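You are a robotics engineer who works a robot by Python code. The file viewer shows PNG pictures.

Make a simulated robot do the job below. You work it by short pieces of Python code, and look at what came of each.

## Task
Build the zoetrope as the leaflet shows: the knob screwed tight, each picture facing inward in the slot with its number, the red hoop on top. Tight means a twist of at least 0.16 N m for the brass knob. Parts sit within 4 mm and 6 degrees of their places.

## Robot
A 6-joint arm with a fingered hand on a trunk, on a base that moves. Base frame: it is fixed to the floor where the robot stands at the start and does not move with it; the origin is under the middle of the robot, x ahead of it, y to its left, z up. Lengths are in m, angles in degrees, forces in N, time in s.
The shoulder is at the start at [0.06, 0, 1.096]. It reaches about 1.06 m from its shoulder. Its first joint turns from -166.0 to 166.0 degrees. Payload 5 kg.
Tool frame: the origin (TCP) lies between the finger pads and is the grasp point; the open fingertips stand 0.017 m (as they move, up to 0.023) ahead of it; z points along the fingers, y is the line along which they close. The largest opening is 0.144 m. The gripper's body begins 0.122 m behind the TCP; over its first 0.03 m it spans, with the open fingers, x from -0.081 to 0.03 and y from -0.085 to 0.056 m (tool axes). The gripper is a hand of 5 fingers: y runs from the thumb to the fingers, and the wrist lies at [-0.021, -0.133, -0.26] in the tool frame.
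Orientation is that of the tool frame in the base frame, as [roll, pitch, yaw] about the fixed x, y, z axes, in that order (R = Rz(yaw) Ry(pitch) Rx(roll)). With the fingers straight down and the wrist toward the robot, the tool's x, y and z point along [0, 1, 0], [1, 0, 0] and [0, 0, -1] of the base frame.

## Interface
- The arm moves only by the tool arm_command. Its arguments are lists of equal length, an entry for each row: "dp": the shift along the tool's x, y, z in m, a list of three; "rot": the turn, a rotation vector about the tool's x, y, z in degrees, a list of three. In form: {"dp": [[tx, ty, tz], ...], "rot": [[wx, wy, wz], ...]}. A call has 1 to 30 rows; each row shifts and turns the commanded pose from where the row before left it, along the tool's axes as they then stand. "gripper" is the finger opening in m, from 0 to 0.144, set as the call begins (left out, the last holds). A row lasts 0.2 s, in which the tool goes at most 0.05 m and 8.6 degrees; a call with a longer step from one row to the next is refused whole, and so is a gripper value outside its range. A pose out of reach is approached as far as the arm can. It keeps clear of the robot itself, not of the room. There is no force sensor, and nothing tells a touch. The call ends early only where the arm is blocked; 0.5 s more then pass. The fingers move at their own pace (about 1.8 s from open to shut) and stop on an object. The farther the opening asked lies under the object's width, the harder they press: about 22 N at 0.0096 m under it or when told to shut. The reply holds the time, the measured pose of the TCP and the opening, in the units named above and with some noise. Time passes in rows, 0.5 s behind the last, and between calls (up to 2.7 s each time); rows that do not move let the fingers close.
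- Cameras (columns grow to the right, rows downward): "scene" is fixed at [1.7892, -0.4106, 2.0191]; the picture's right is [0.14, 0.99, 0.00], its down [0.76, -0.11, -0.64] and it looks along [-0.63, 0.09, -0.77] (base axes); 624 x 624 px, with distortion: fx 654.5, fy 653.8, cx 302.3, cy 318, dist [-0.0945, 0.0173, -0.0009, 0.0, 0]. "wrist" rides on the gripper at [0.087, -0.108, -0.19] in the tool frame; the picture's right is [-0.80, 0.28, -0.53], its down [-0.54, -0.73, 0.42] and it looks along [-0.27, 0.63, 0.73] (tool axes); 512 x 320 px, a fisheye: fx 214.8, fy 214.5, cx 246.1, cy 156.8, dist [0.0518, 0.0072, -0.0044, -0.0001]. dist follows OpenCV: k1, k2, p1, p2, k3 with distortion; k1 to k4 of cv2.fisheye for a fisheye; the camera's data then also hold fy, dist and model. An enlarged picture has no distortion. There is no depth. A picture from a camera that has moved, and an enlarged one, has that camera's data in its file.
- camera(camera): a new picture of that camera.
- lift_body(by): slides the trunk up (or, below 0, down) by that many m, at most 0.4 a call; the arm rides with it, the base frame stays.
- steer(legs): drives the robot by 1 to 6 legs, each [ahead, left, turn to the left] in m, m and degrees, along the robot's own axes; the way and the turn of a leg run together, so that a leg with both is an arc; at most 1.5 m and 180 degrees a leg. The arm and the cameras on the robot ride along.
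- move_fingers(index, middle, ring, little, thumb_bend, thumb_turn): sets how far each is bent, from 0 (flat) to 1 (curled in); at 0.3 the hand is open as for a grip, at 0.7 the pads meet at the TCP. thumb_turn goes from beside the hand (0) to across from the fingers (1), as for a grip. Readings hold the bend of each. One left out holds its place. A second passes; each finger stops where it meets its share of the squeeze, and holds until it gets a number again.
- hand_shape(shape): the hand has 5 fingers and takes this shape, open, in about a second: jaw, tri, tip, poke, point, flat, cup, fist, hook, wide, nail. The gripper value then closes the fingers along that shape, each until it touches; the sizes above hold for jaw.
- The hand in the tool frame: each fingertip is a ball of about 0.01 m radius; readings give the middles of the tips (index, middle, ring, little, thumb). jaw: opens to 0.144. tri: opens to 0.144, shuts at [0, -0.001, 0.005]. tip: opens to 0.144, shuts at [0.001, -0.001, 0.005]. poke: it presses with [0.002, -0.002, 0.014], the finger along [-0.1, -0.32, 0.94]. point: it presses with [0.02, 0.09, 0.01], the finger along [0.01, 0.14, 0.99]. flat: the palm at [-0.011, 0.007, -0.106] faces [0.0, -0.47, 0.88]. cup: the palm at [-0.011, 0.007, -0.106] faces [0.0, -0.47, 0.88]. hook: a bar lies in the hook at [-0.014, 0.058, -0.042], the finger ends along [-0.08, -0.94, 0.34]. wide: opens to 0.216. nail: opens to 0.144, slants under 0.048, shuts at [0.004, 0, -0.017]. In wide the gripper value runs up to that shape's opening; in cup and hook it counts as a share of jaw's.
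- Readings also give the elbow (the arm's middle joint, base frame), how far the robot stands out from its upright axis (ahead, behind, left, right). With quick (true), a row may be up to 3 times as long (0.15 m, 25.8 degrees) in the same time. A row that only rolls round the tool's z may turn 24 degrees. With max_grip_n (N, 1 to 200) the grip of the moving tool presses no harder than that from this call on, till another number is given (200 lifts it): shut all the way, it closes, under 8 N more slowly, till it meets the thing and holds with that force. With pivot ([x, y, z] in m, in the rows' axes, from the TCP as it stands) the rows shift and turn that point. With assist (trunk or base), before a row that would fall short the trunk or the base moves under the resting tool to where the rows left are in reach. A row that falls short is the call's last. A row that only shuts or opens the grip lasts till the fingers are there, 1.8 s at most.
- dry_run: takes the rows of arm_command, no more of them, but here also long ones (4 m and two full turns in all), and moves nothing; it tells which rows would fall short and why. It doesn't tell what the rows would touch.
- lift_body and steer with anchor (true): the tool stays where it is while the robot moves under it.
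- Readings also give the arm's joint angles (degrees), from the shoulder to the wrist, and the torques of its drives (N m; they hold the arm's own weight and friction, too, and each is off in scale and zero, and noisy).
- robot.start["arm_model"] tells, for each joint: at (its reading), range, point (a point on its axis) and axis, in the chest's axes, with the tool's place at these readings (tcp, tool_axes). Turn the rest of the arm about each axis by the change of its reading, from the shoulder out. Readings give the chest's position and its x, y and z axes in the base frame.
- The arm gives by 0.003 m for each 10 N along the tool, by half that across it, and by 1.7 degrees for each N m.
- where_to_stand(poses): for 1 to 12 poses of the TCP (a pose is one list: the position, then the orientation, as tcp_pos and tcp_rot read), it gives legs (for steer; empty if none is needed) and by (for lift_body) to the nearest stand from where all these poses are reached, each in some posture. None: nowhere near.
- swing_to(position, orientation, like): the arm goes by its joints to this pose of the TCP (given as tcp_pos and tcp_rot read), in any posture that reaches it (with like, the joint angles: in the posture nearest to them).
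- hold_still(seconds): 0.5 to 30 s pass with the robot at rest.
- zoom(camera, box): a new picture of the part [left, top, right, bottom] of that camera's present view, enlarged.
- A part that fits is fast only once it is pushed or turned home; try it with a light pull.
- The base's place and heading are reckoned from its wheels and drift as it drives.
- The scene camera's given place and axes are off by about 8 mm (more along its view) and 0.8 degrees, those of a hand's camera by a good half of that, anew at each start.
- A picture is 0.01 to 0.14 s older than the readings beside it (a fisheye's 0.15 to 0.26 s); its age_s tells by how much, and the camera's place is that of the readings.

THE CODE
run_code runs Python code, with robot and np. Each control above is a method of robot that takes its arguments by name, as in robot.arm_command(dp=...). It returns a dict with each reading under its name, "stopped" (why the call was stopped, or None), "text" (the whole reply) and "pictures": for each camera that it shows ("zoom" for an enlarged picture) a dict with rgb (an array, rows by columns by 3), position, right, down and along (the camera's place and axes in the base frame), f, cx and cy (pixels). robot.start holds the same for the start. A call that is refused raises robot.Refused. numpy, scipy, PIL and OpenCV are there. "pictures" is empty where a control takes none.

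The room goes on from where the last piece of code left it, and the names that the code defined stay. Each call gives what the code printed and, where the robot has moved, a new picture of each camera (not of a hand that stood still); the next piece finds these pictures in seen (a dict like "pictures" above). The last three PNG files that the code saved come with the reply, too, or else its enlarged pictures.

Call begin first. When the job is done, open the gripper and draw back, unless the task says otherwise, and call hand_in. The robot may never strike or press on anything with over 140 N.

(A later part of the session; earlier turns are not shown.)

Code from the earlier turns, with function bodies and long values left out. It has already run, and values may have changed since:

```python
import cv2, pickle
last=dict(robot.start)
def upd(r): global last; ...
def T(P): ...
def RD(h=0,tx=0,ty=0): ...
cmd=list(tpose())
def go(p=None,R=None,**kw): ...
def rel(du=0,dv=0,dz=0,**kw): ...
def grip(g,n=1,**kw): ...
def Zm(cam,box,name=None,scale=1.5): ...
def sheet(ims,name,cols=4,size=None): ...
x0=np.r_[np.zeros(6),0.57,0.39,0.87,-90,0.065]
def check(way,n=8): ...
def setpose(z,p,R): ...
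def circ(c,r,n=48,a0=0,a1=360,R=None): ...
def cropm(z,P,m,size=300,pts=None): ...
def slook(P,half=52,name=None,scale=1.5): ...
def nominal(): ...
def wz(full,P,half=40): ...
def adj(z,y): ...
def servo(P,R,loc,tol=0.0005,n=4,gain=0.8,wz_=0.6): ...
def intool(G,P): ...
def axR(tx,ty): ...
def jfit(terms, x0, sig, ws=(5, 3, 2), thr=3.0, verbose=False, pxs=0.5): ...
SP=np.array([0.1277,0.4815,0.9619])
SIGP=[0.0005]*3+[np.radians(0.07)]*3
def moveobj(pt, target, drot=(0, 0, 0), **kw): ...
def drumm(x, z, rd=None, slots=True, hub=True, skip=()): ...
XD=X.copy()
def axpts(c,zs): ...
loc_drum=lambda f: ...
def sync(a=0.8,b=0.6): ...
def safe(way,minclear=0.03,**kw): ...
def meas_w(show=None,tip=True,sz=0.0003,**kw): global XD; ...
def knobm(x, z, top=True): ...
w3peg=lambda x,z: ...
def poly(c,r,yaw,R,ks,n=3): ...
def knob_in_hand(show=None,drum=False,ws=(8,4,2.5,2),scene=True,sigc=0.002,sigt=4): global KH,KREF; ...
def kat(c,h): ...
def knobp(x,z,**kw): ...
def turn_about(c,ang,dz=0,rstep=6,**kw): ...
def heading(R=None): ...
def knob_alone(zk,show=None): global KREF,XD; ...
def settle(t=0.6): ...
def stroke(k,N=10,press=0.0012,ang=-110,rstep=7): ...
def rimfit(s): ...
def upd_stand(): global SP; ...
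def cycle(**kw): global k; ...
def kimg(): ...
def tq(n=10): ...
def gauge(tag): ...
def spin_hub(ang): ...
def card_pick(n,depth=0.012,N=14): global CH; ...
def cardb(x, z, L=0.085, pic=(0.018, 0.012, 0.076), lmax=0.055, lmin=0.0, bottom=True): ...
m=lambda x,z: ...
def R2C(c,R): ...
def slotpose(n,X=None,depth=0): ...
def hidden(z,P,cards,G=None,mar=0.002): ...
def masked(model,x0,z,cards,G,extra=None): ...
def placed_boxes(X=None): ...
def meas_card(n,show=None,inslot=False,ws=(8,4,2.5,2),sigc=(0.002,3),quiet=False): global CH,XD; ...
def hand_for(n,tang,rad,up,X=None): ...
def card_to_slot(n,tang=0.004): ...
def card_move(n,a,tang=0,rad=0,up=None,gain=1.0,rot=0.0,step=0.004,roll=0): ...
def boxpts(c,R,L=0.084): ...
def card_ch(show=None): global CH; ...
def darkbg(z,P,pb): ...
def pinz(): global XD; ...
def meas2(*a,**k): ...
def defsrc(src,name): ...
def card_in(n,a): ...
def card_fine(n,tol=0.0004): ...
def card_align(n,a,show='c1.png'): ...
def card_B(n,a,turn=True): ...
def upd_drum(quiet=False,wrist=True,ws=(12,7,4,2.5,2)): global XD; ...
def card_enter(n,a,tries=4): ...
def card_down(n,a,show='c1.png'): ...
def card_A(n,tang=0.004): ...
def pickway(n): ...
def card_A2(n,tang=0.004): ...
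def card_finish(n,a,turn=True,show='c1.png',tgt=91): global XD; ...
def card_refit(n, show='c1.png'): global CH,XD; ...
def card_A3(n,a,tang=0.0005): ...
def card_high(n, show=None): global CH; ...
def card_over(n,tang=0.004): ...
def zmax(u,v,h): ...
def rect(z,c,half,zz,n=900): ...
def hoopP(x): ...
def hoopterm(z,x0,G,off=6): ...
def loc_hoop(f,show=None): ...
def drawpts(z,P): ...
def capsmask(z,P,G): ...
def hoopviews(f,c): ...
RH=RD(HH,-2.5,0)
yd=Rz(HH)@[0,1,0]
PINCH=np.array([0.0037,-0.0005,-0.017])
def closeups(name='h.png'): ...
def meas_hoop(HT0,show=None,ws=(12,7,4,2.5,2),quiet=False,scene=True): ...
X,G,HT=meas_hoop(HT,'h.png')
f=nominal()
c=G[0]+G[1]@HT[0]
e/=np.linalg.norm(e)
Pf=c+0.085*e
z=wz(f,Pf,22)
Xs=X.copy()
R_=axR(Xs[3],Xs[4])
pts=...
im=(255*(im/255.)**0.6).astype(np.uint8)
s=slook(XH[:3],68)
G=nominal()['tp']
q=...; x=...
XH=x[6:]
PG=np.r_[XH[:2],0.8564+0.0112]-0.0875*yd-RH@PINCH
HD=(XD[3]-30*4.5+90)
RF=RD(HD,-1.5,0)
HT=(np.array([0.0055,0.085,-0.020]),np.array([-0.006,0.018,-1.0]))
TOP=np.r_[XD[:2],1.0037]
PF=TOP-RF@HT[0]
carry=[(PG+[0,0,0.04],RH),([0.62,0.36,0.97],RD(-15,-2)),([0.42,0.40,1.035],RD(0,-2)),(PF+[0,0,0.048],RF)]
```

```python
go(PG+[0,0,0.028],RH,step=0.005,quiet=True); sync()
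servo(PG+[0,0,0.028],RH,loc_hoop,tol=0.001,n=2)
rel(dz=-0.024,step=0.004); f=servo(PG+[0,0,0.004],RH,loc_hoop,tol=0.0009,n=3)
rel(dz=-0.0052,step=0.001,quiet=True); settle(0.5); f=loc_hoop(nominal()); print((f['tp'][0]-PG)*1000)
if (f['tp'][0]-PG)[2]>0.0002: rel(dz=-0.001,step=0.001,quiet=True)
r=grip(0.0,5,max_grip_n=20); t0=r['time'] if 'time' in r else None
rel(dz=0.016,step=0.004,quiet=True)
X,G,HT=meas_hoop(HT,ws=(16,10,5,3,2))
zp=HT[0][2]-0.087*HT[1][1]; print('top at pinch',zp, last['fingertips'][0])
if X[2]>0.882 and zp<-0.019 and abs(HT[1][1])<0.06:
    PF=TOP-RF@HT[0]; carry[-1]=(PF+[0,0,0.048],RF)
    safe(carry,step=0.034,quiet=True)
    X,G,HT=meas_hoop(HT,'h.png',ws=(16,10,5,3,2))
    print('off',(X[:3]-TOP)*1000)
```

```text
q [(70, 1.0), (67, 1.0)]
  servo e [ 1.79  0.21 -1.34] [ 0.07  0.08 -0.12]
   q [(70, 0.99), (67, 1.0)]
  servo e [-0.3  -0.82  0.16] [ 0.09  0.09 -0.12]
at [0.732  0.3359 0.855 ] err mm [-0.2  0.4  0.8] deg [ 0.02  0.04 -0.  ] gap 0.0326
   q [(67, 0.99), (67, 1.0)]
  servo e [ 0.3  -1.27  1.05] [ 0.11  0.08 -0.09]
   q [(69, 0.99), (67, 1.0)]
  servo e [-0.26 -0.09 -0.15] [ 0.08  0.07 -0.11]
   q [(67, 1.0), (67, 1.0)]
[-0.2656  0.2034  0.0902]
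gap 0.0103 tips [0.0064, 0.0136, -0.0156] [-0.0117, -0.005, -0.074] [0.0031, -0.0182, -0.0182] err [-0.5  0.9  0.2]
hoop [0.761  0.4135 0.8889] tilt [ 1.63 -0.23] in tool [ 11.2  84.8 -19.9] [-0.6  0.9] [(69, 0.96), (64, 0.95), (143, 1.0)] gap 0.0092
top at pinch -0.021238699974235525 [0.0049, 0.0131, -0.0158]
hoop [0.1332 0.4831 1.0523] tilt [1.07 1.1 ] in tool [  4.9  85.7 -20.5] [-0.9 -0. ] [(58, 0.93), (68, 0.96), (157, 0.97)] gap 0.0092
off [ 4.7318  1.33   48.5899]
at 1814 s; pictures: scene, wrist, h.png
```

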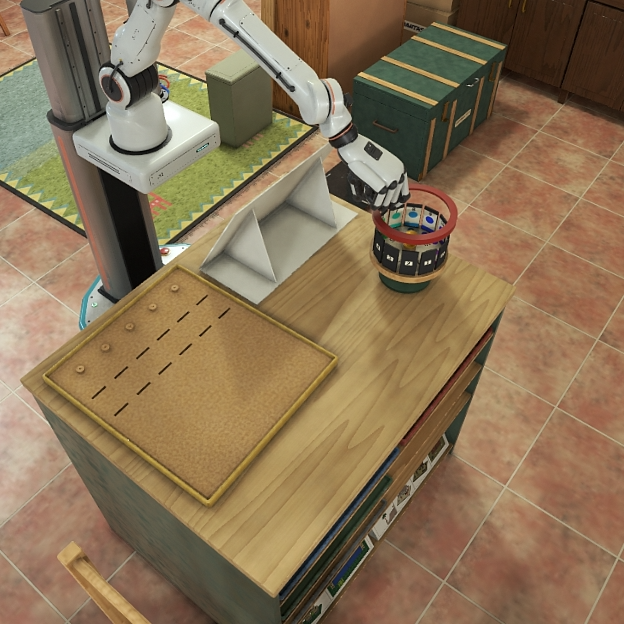

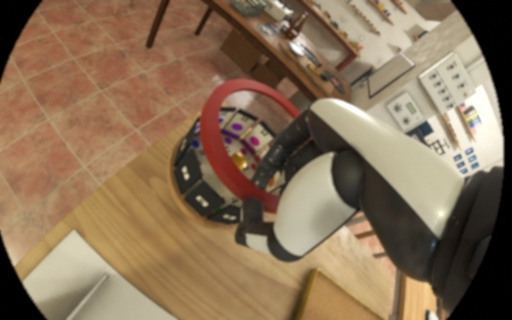

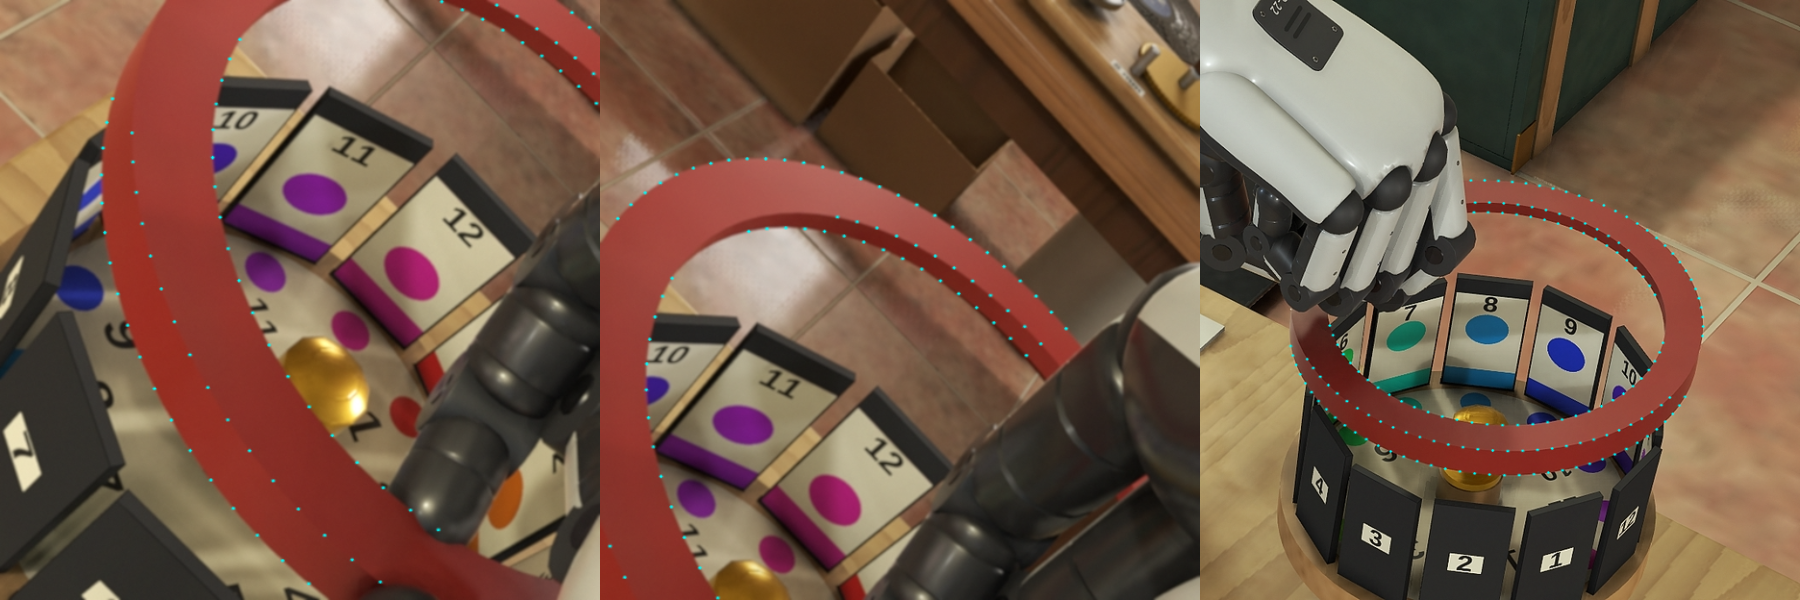

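```python
def hstep(up,gain=0.85,rot=0.8,step=0.008,dv=0.0008,show=None):
    global X,G,HT
    d=(TOP+[0,dv,up]-X[:3])*[gain,gain,1]
    moveobj(X[:3],X[:3]+d,(-rot*(X[3]+0.2),-rot*(X[4]+0.1),0),step=step,quiet=True)
    X,G,HT=meas_hoop(HT,show,ws=(12,8,5,3,2)); o=(X[:3]-TOP)*1000; print('   off',o.round(1)); return o
o=hstep(0.018); o=hstep(0.0135,step=0.004)
if np.hypot(o[0],o[1]-0.8)>1.5 or np.hypot(X[3],X[4])>1.2: o=hstep(0.0125,step=0.004)
if np.hypot(o[0],o[1]-0.8)<2.0 and np.hypot(X[3],X[4])<1.5:
    o=hstep(0.004,gain=0.5,rot=0.5,step=0.003,show='h.png')
```

```text
hoop [0.1279 0.4805 1.0194] tilt [ 0.37 -1.07] in tool [  7.6  85.  -21. ] [0.1 0.2] [(57, 0.93), (66, 0.89), (157, 1.0)] gap 0.0092
   off [-0.5 -1.3 15.7]
hoop [0.128  0.4822 1.0177] tilt [ 0.   -0.05] in tool [  7.6  84.9 -21. ] [0.1 0.2] [(57, 0.93), (67, 0.96), (156, 0.99)] gap 0.0092
   off [-0.4  0.4 14. ]
hoop [0.1289 0.4831 1.0081] tilt [-0.24 -0.24] in tool [  7.6  84.9 -21. ] [0.1 0.2] [(55, 0.95), (66, 1.0), (154, 0.99)] gap 0.0092
   off [0.5 1.3 4.4]
at 1819 s; pictures: scene, wrist, h.png
```

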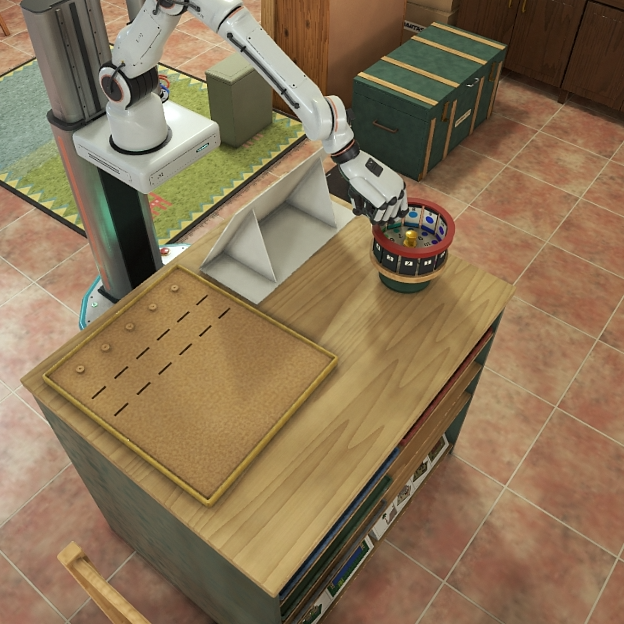

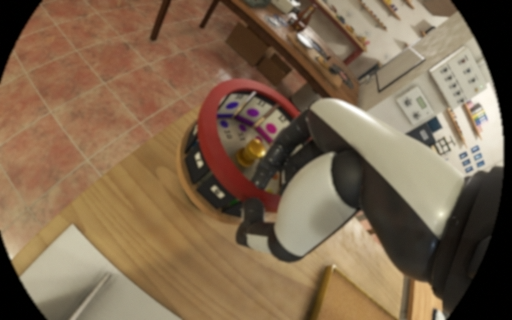

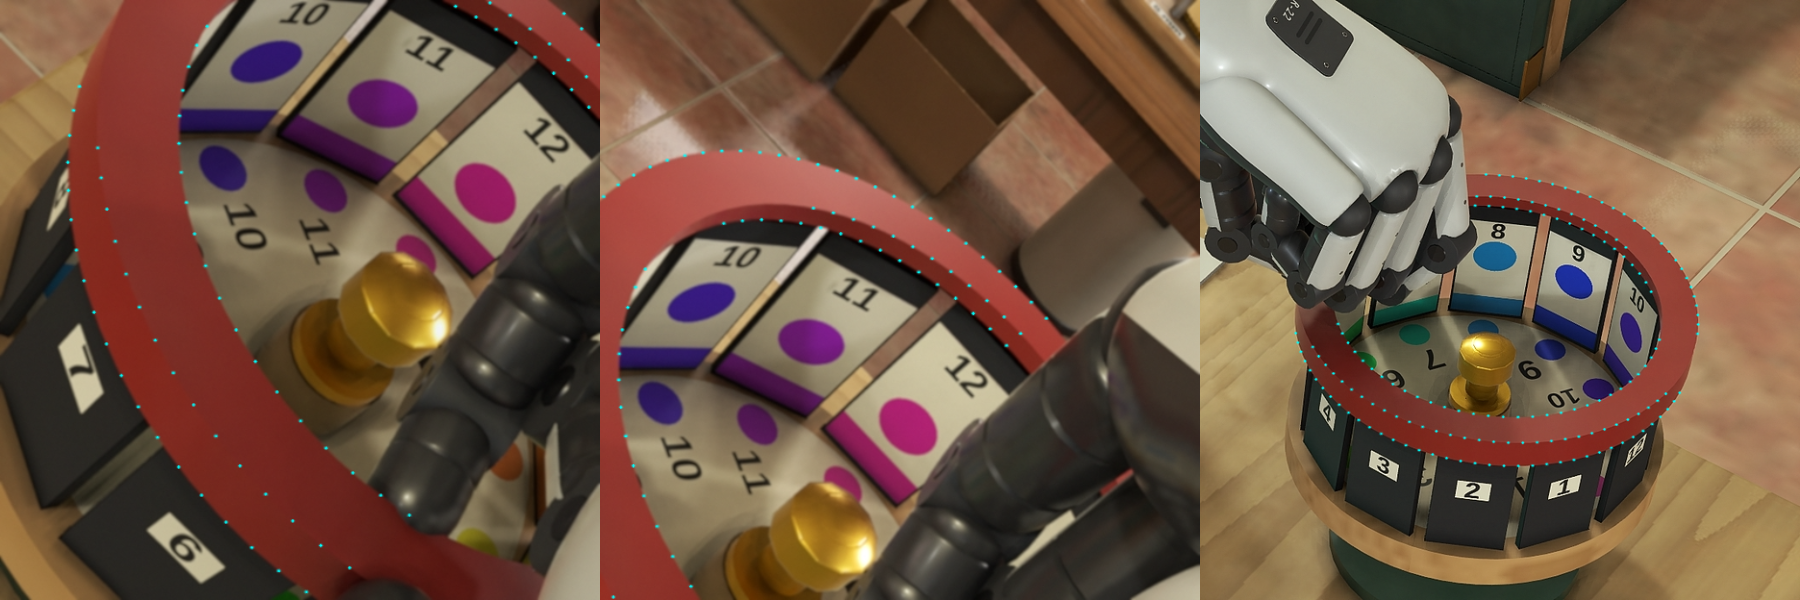

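```python
o=hstep(0.002,gain=0.7,rot=0.5,step=0.002,dv=0)
o=hstep(0.0003,gain=0.7,rot=0.5,step=0.001,dv=0)
o=hstep(-0.001,gain=0.5,rot=0.3,step=0.001,dv=0,show='h.png'); print(last['joint torques'],(cmd[0]-G[0])*1000)
```

```text
hoop [0.1279 0.4825 1.0058] tilt [-0.25 -0.24] in tool [  7.6  84.9 -21.1] [0.1 0.2] [(53, 0.96), (66, 0.97), (155, 0.99)] gap 0.0092
   off [-0.6  0.7  2.1]
hoop [0.1284 0.4815 1.0034] tilt [-0.24 -0.21] in tool [  7.7  84.9 -21.1] [0.1 0.2] [(57, 0.95), (66, 0.95), (157, 0.96)] gap 0.0092
   off [-0.  -0.2 -0.3]
hoop [0.1284 0.4816 1.0035] tilt [-0.23 -0.21] in tool [  7.6  84.9 -21.1] [0.1 0.2] [(56, 0.96), (66, 0.95), (156, 0.97)] gap 0.0092
   off [-0.1 -0.2 -0.2]
[0.27, -26.77, 0.3, -12.11, 0.26, -1.6, 0.06] [0.403  0.57   1.6812]
at 1822 s; pictures: scene, wrist, h.png
```

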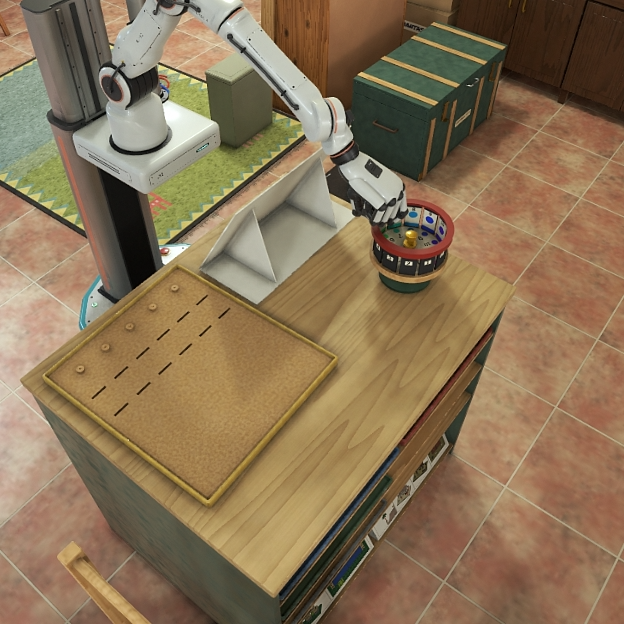

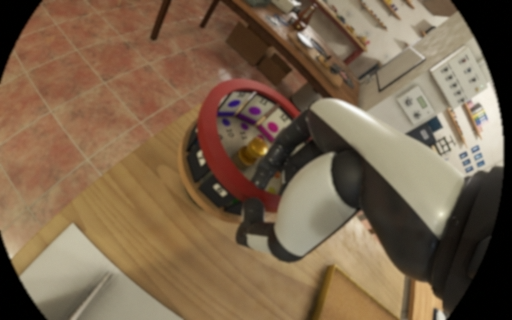

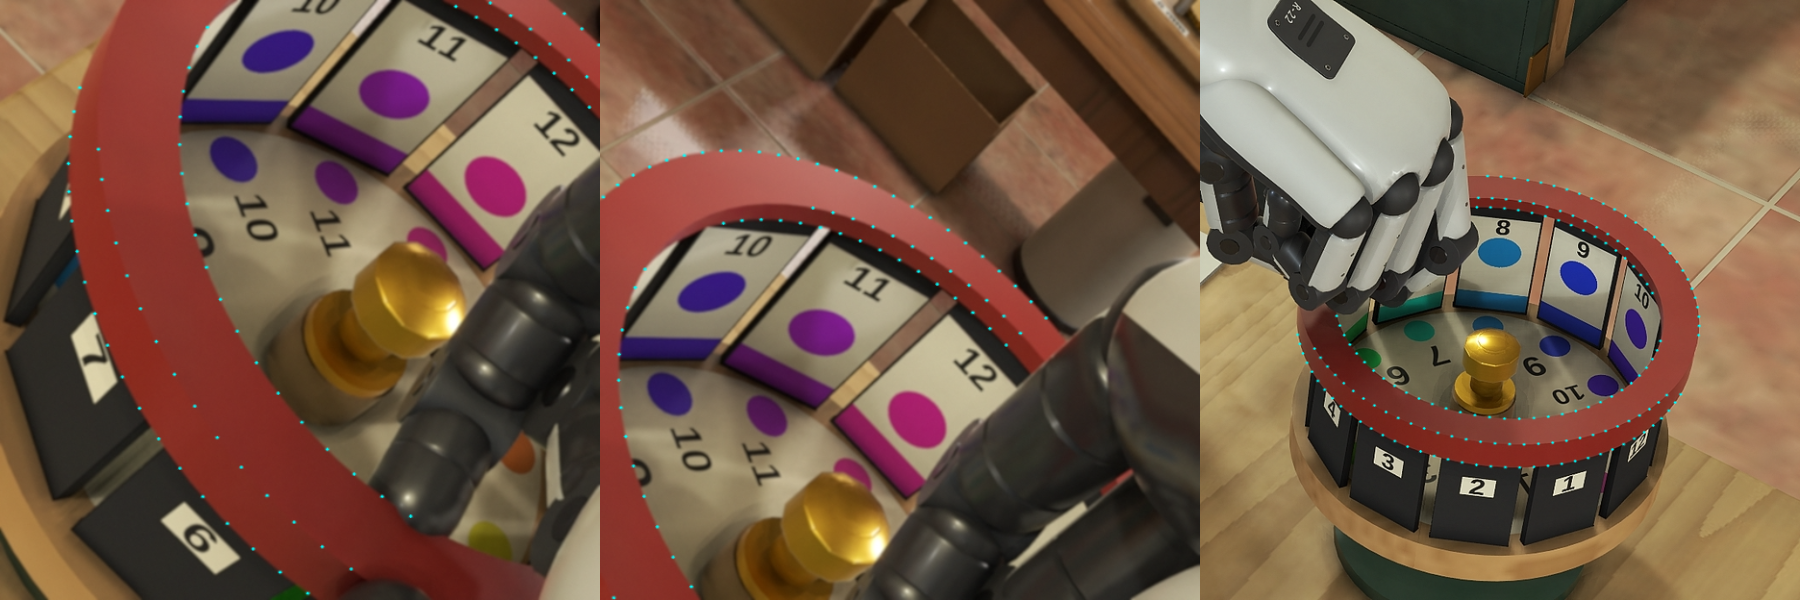

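```python
for i in range(2):
    rel(dz=-0.001,step=0.001,quiet=True); X,G,HT=meas_hoop(HT,'h.png',ws=(8,5,4,3,2)); print((X[:3]-TOP)*1000,last['joint torques'],(cmd[0]-G[0])*1000)
    if abs(HT[0][2]+0.0211)>0.0004: break
```

```text
hoop [0.1276 0.4825 1.0034] tilt [ 0.15 -0.13] in tool [  7.6  84.9 -21.8] [ 0.2 -0.1] [(53, 0.96), (46, 0.96), (156, 0.97)] gap 0.0094
[-0.849   0.699  -0.3468] [0.65, -26.72, -0.12, -11.82, 0.18, -1.51, 0.04] [ 1.1516 -0.3219  1.527 ]
at 1823 s; pictures: scene, wrist, h.png
```

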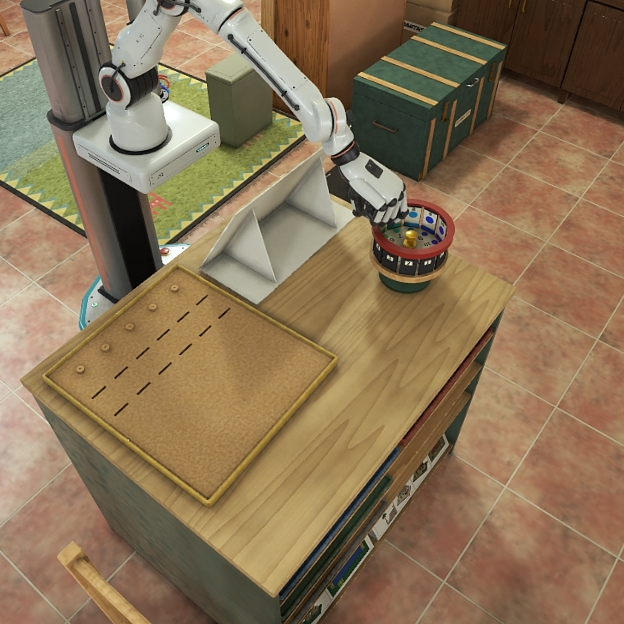

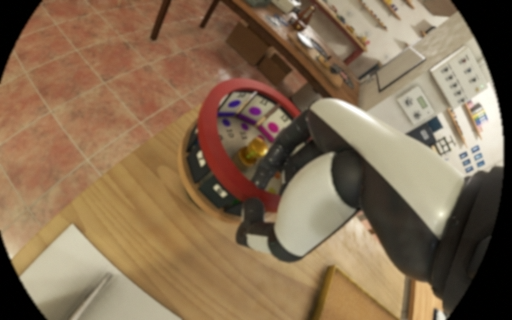

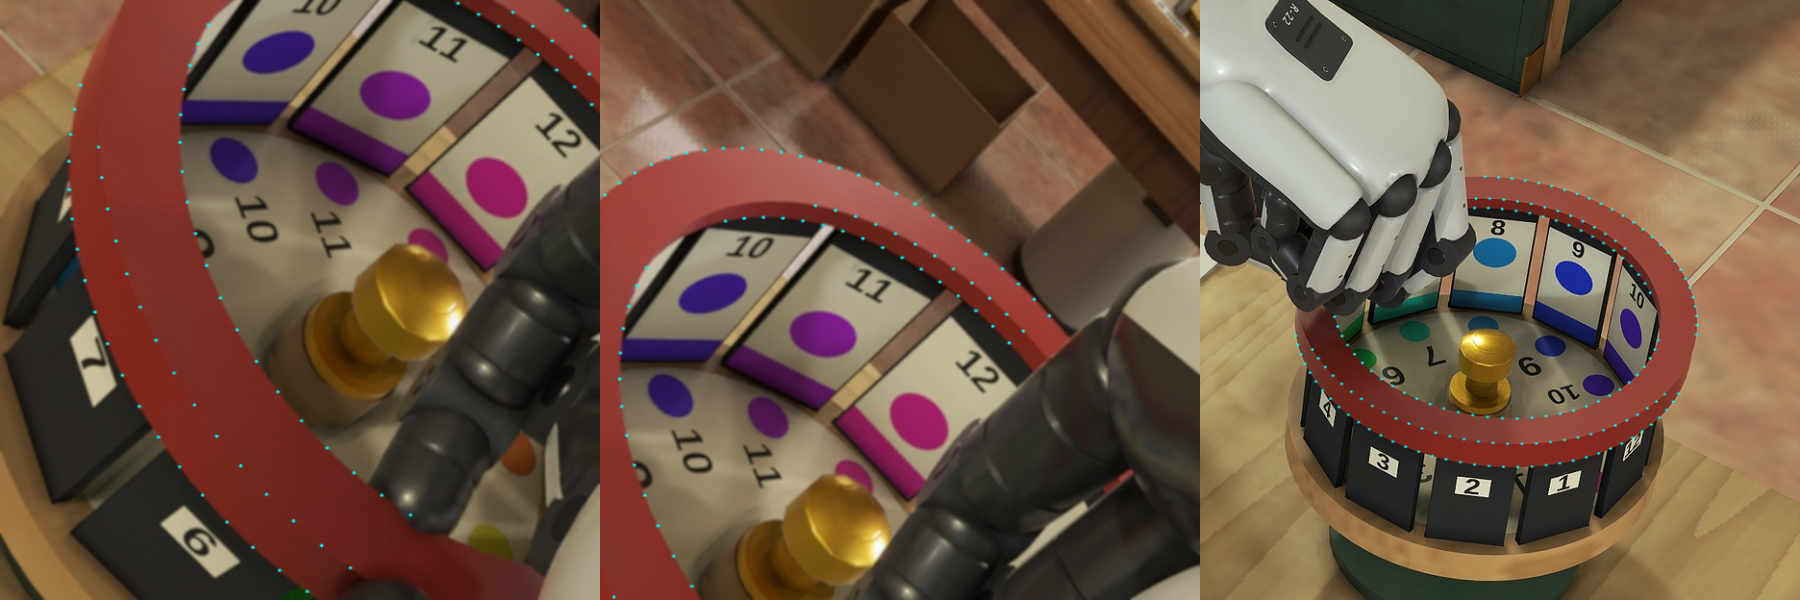

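```python
grip(0.0,3,max_grip_n=6); grip(0.038,5)
X,G,HT=meas_hoop(HT,'h.png',ws=(10,6,4,3,2)); print((X[:3]-TOP)*1000,last['fingertips']); closeups('h2.png')
```

```text
gap 0.0092 tips [0.0049, 0.0131, -0.0158] [-0.0124, -0.004, -0.083] [0.0029, -0.0194, -0.0183] err [-1.   1.   0.3]
gap 0.0381 tips [0.0023, 0.0299, -0.0162] [-0.0122, -0.005, -0.0674] [0.0037, -0.0304, -0.0185] err [-1.   1.  -0.3]
hoop [0.1276 0.4829 1.0032] tilt [-0.21 -0.23] in tool [  7.5  85.1 -22. ] [0.2 0.3] [(53, 0.94), (47, 0.96), (155, 0.98)] gap 0.0381
[-0.8089  1.1646 -0.5193] [[0.0023, 0.0299, -0.0162], [-0.0122, -0.005, -0.0674], [-0.0354, -0.0104, -0.0778], [-0.0509, -0.0123, -0.0881], [0.0037, -0.0304, -0.0185]]
at 1826 s; pictures: scene, wrist, h.png, h2.png
```

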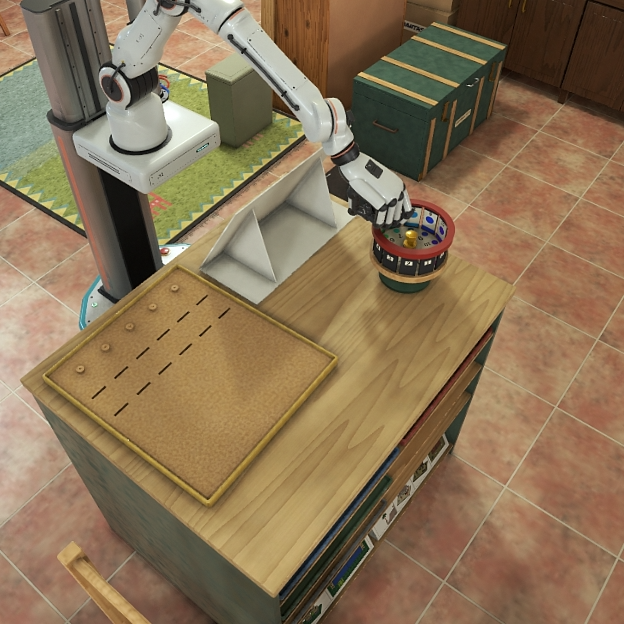

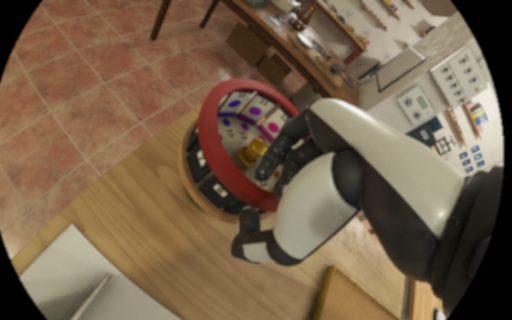

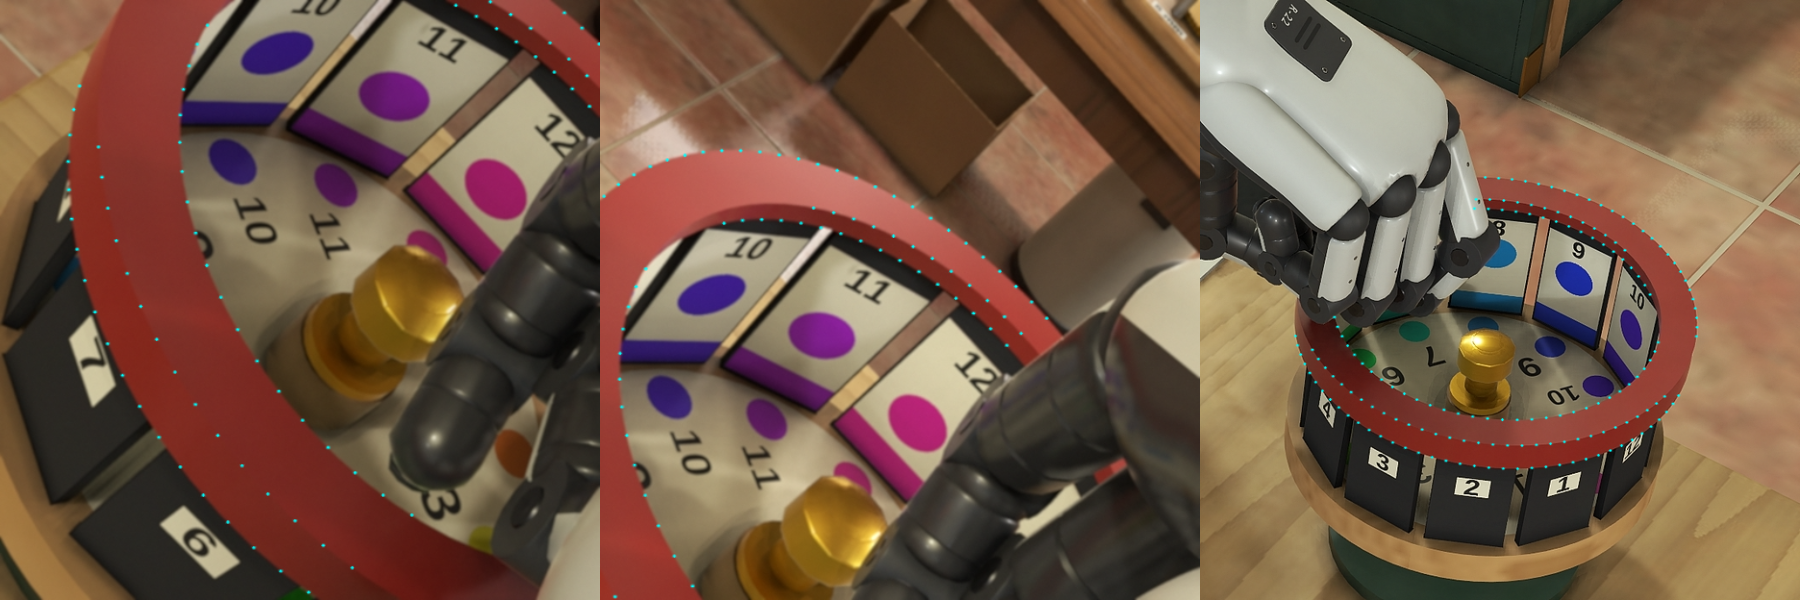

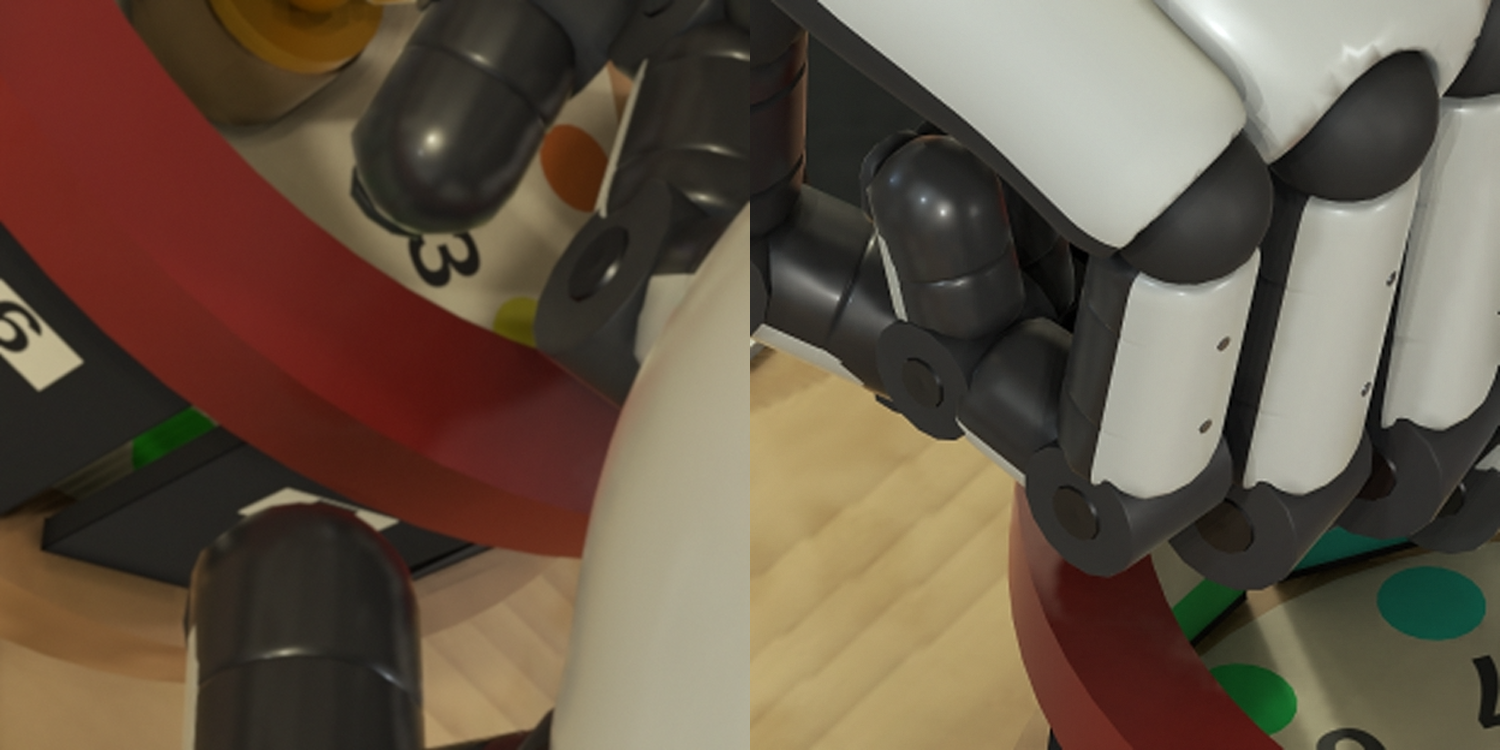

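```python
rel(dz=0.035,step=0.006); safe([(cmd[0]+[0,0,0.05],None),([0.20,0.575,1.075],RD(0))],step=0.025)
settle(2.0); f=nominal(); G0=f['tp']; zw=wz(f,XD[:3]+[0,0,0.045],100)
safe([([0.36,0.60,1.085],RD(-5)),([0.52,0.52,1.08],RD(-12))],step=0.03); settle(1.0)
s=slook(XD[:3]+[0,0,0.015],62)
X0=X.copy(); x0=np.r_[np.zeros(6),X0,XD]; pb=placed_boxes()
def hoophid(z,P):
    o=z['position']; D=P-o; h=np.zeros(len(P),bool)
    for zz in (1.0035,0.996,0.9885):
        Q=o+D*((zz-o[2])/D[:,2])[:,None]; r_=np.linalg.norm(Q[:,:2]-X0[:2],axis=1); h|=(r_>0.077)&(r_<0.098)
    return h
md=lambda x,v:drumm(x[11:17],v)
T_=[hoopterm(zw,X0,G0),hoopterm(s,X0,None),(zw,masked(md,x0,zw,pb,G0,lambda P:~hoophid(zw,P))),(s,masked(md,x0,s,pb,None,lambda P:~hoophid(s,P)))]
x,q=jfit(T_,x0,list(SIGP)+[0.002]*3+[1]*2+[0.0008]*2+[0.0001,2,0.5,0.5],ws=(10,6,4,2.5,2),thr=4)
Xh=x[6:11]; Xd=x[11:17]; print(q); print('hoop in drum frame mm',(axR(Xd[4],Xd[5]).T@(Xh[:3]-Xd[:3])*1000).round(2),'tilts',Xh[3:].round(2),Xd[3:].round(2))
sheet([cv2.resize(v['rgb'],(900,900),interpolation=cv2.INTER_CUBIC) for v in (zw,s)],'final.png',2)
k,s2=knob_alone(SP[2]-0.012,'k.png')
```

```text
at [0.1563 0.4007 1.0158] err mm [-1.1 -1.1 -2.3] deg [ 0.05 -0.24  0.15] gap 0.0381
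at [0.198  0.5747 1.0746] err mm [-2.  -0.3 -0.4] deg [0.2 0.1 0.1] gap 0.0381
{'clear': np.float64(0.129), 'ikerr': np.float64(0.0196), 'j5': 57, 'q': array([ 20.,  55.,  40.,  -9.,  57., -25.])}
Traceback (most recent call last):
  File "code167", line 3, in <module>
    safe([([0.36,0.60,1.085],RD(-5)),([0.52,0.52,1.08],RD(-12))],step=0.03); settle(1.0)
    ~~~~^^^^^^^^^^^^^^^^^^^^^^^^^^^^^^^^^^^^^^^^^^^^^^^^^^^^^^^^^^^^^^^^^^^
  File "code76", line 6, in safe
    if c['clear']<minclear or c['ikerr']>1e-3: print(c); raise RuntimeError('unsafe')
                                                         ^^^^^^^^^^^^^^^^^^^^^^^^^^^^
RuntimeError: unsafe
at 1833 s; pictures: scene, wrist, 4463_zoom.png
```

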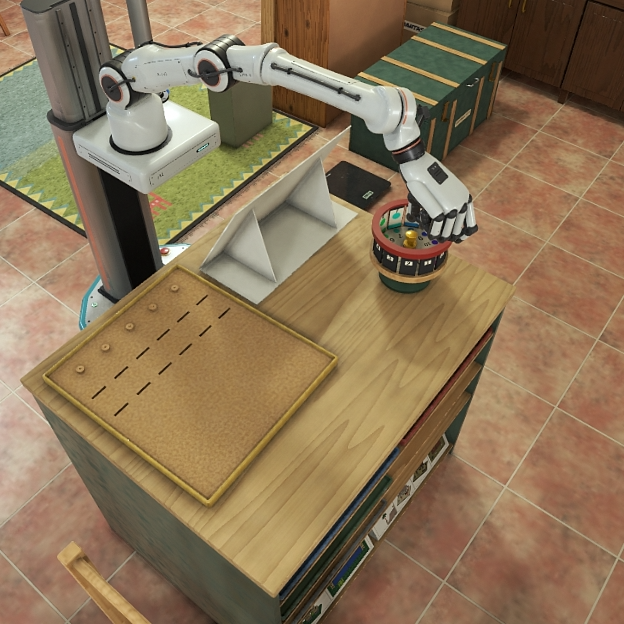

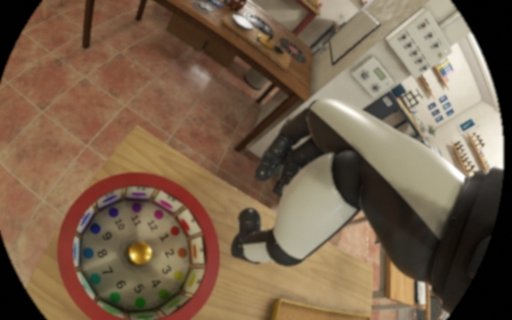

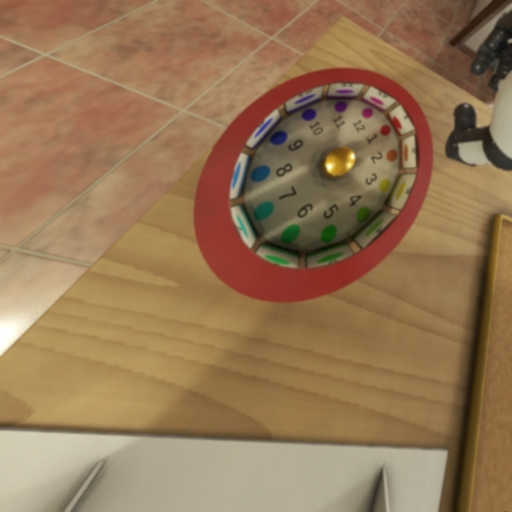

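```python
f=nominal(); G0=f['tp']; zw=setpose(Zm('wrist',[58,160,218,320]),*G0)
safe([([0.33,0.54,1.085],RD(-5)),([0.52,0.46,1.08],RD(-15)),([0.60,0.38,1.08],RD(-20))],step=0.03); settle(2.0)
s=slook(XD[:3]+[0,0,0.015],62)
X0=X.copy(); x0=np.r_[np.zeros(6),X0,XD]; pb=placed_boxes()
def hoophid(z,P):
    o=z['position']; D=P-o; h=np.zeros(len(P),bool)
    for zz in (1.0035,0.996,0.9885):
        Q=o+D*((zz-o[2])/D[:,2])[:,None]; r_=np.linalg.norm(Q[:,:2]-X0[:2],axis=1); h|=(r_>0.077)&(r_<0.098)
    return h
md=lambda x,v:drumm(x[11:17],v)
T_=[hoopterm(zw,X0,G0),hoopterm(s,X0,None),(zw,masked(md,x0,zw,pb,G0,lambda P:~hoophid(zw,P))),(s,masked(md,x0,s,pb,None,lambda P:~hoophid(s,P)))]
x,q=jfit(T_,x0,list(SIGP)+[0.002]*3+[1]*2+[0.0008]*2+[0.0001,2,0.5,0.5],ws=(10,6,4,2.5,2),thr=4)
Xh=x[6:11]; Xd=x[11:17]; print(q); print('hoop in drum frame mm',(axR(Xd[4],Xd[5]).T@(Xh[:3]-Xd[:3])*1000).round(2),'tilts',Xh[3:].round(2),Xd[3:].round(2))
sheet([cv2.resize(v['rgb'],(900,900),interpolation=cv2.INTER_CUBIC) for v in (zw,s)],'final.png',2)
k,s2=knob_alone(SP[2]-0.012,'k.png')
```

```text
at [0.6022 0.3812 1.08  ] err mm [2.2 1.2 0. ] deg [-0.22 -0.03  0.1 ] gap 0.0381
[(114, 0.94), (196, 0.98), (168, 1.0), (90, 0.86)]
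hoop in drum frame mm [-0.14  0.79 76.34] tilts [-0.14 -0.26] [59.38 -0.24 -0.08]
knob z -12.29 dv 0.11 yaw 10.1 [(74, 0.66)]
at 1839 s; pictures: scene, wrist, final.png, k.png
```

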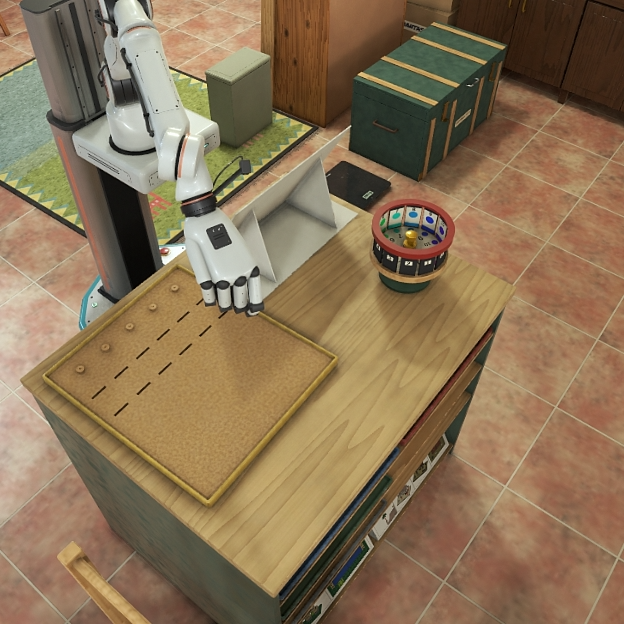

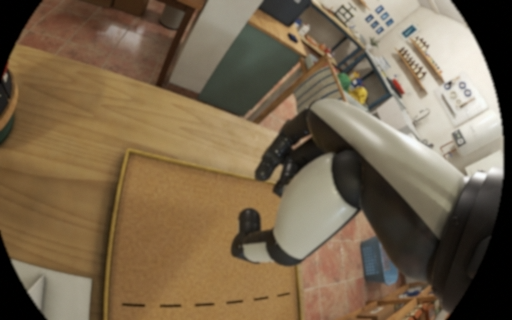

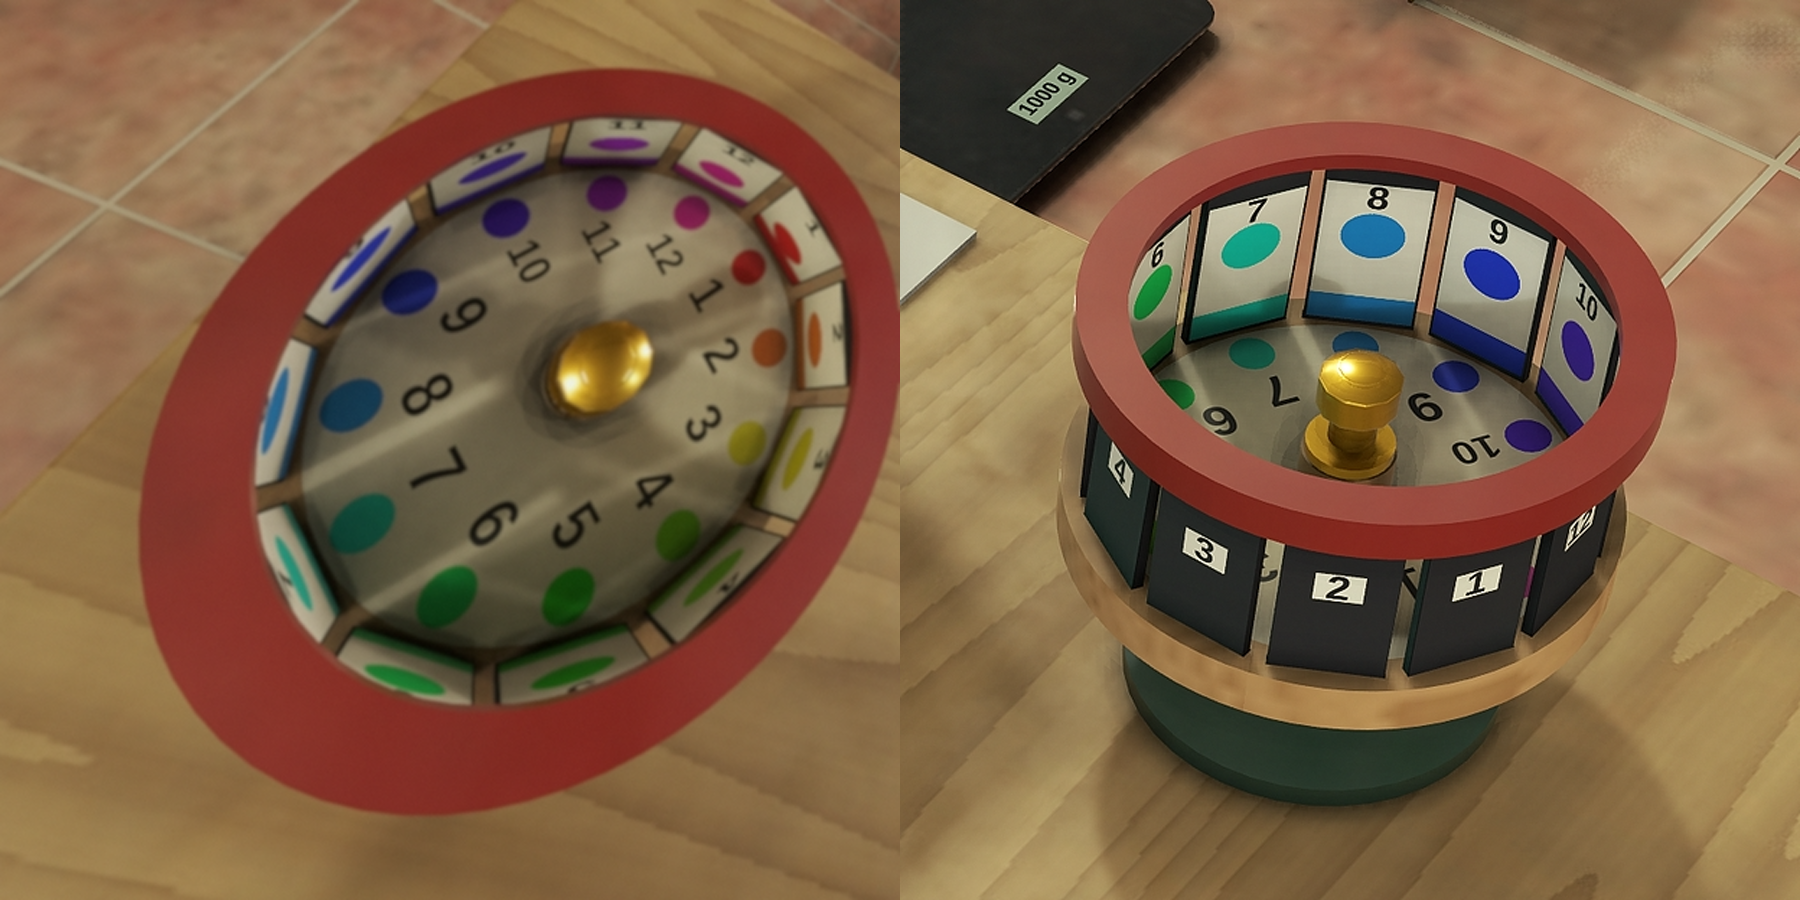

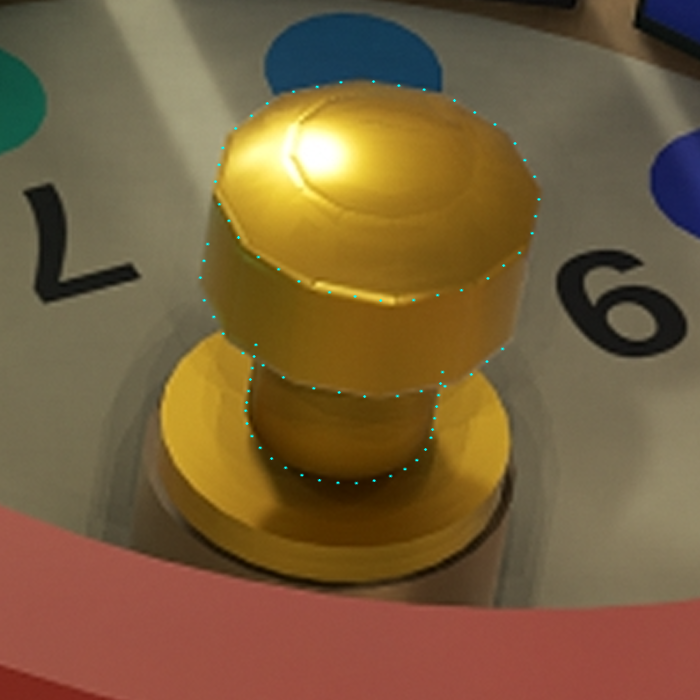

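```python
r=upd(robot.hand_shape(shape='jaw')); grip(0.144,3,max_grip_n=200); settle(3.0)
s=slook(XD[:3]+[0,0,0.015],62)
x,q=jfit([hoopterm(s,Xh,None)],np.r_[np.zeros(6),Xh],[0]*6+[0.002,0.002,0.0001,1,1],ws=(6,4,2),thr=4); print((x[6:9]-Xh[:3])*1000,x[9:],q)
```

```text
gap 0.137 tips [0.008, 0.078, 0.0057] [-0.0164, 0.0825, 0.0052] [0.0006, -0.0832, 0.0036] err [0.4 0.4 0.1]
[-0.0887 -0.0188 -0.0653] [-0.138 -0.252] [(196, 0.98)]
at 1844 s; pictures: scene, wrist, 4476_zoom.png
```

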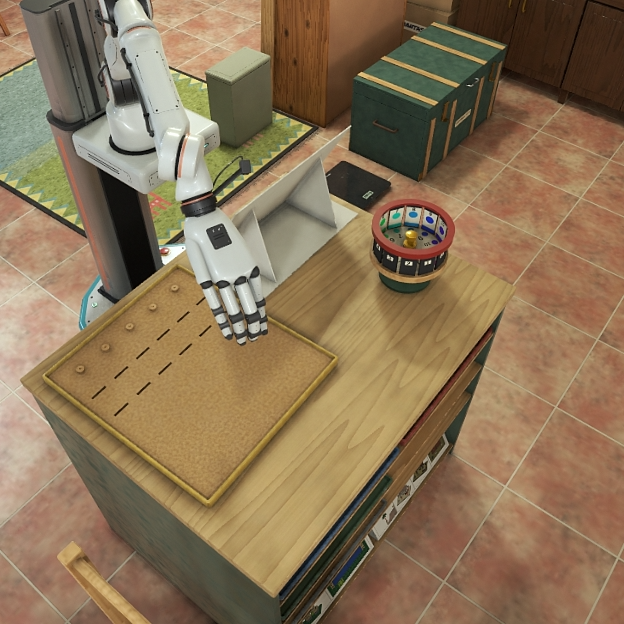

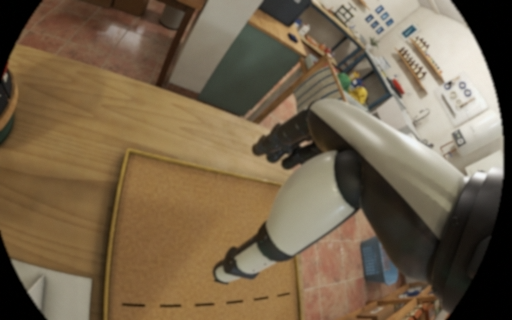

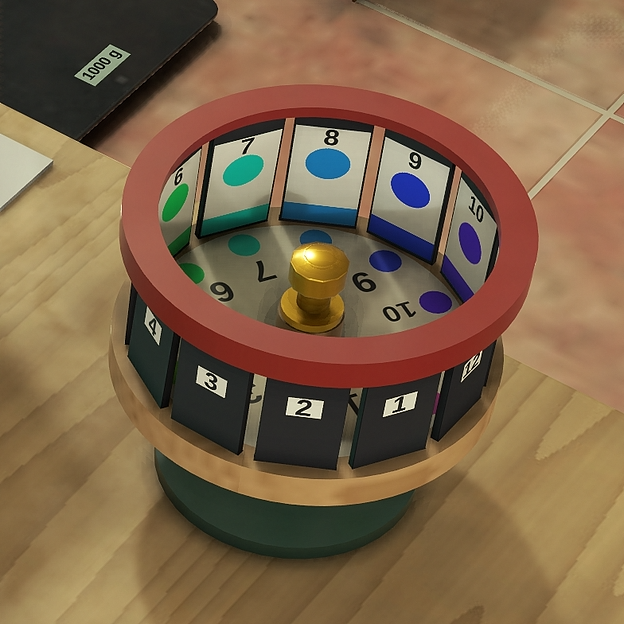

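Request:
hand_in()

```text
Handed in.
```

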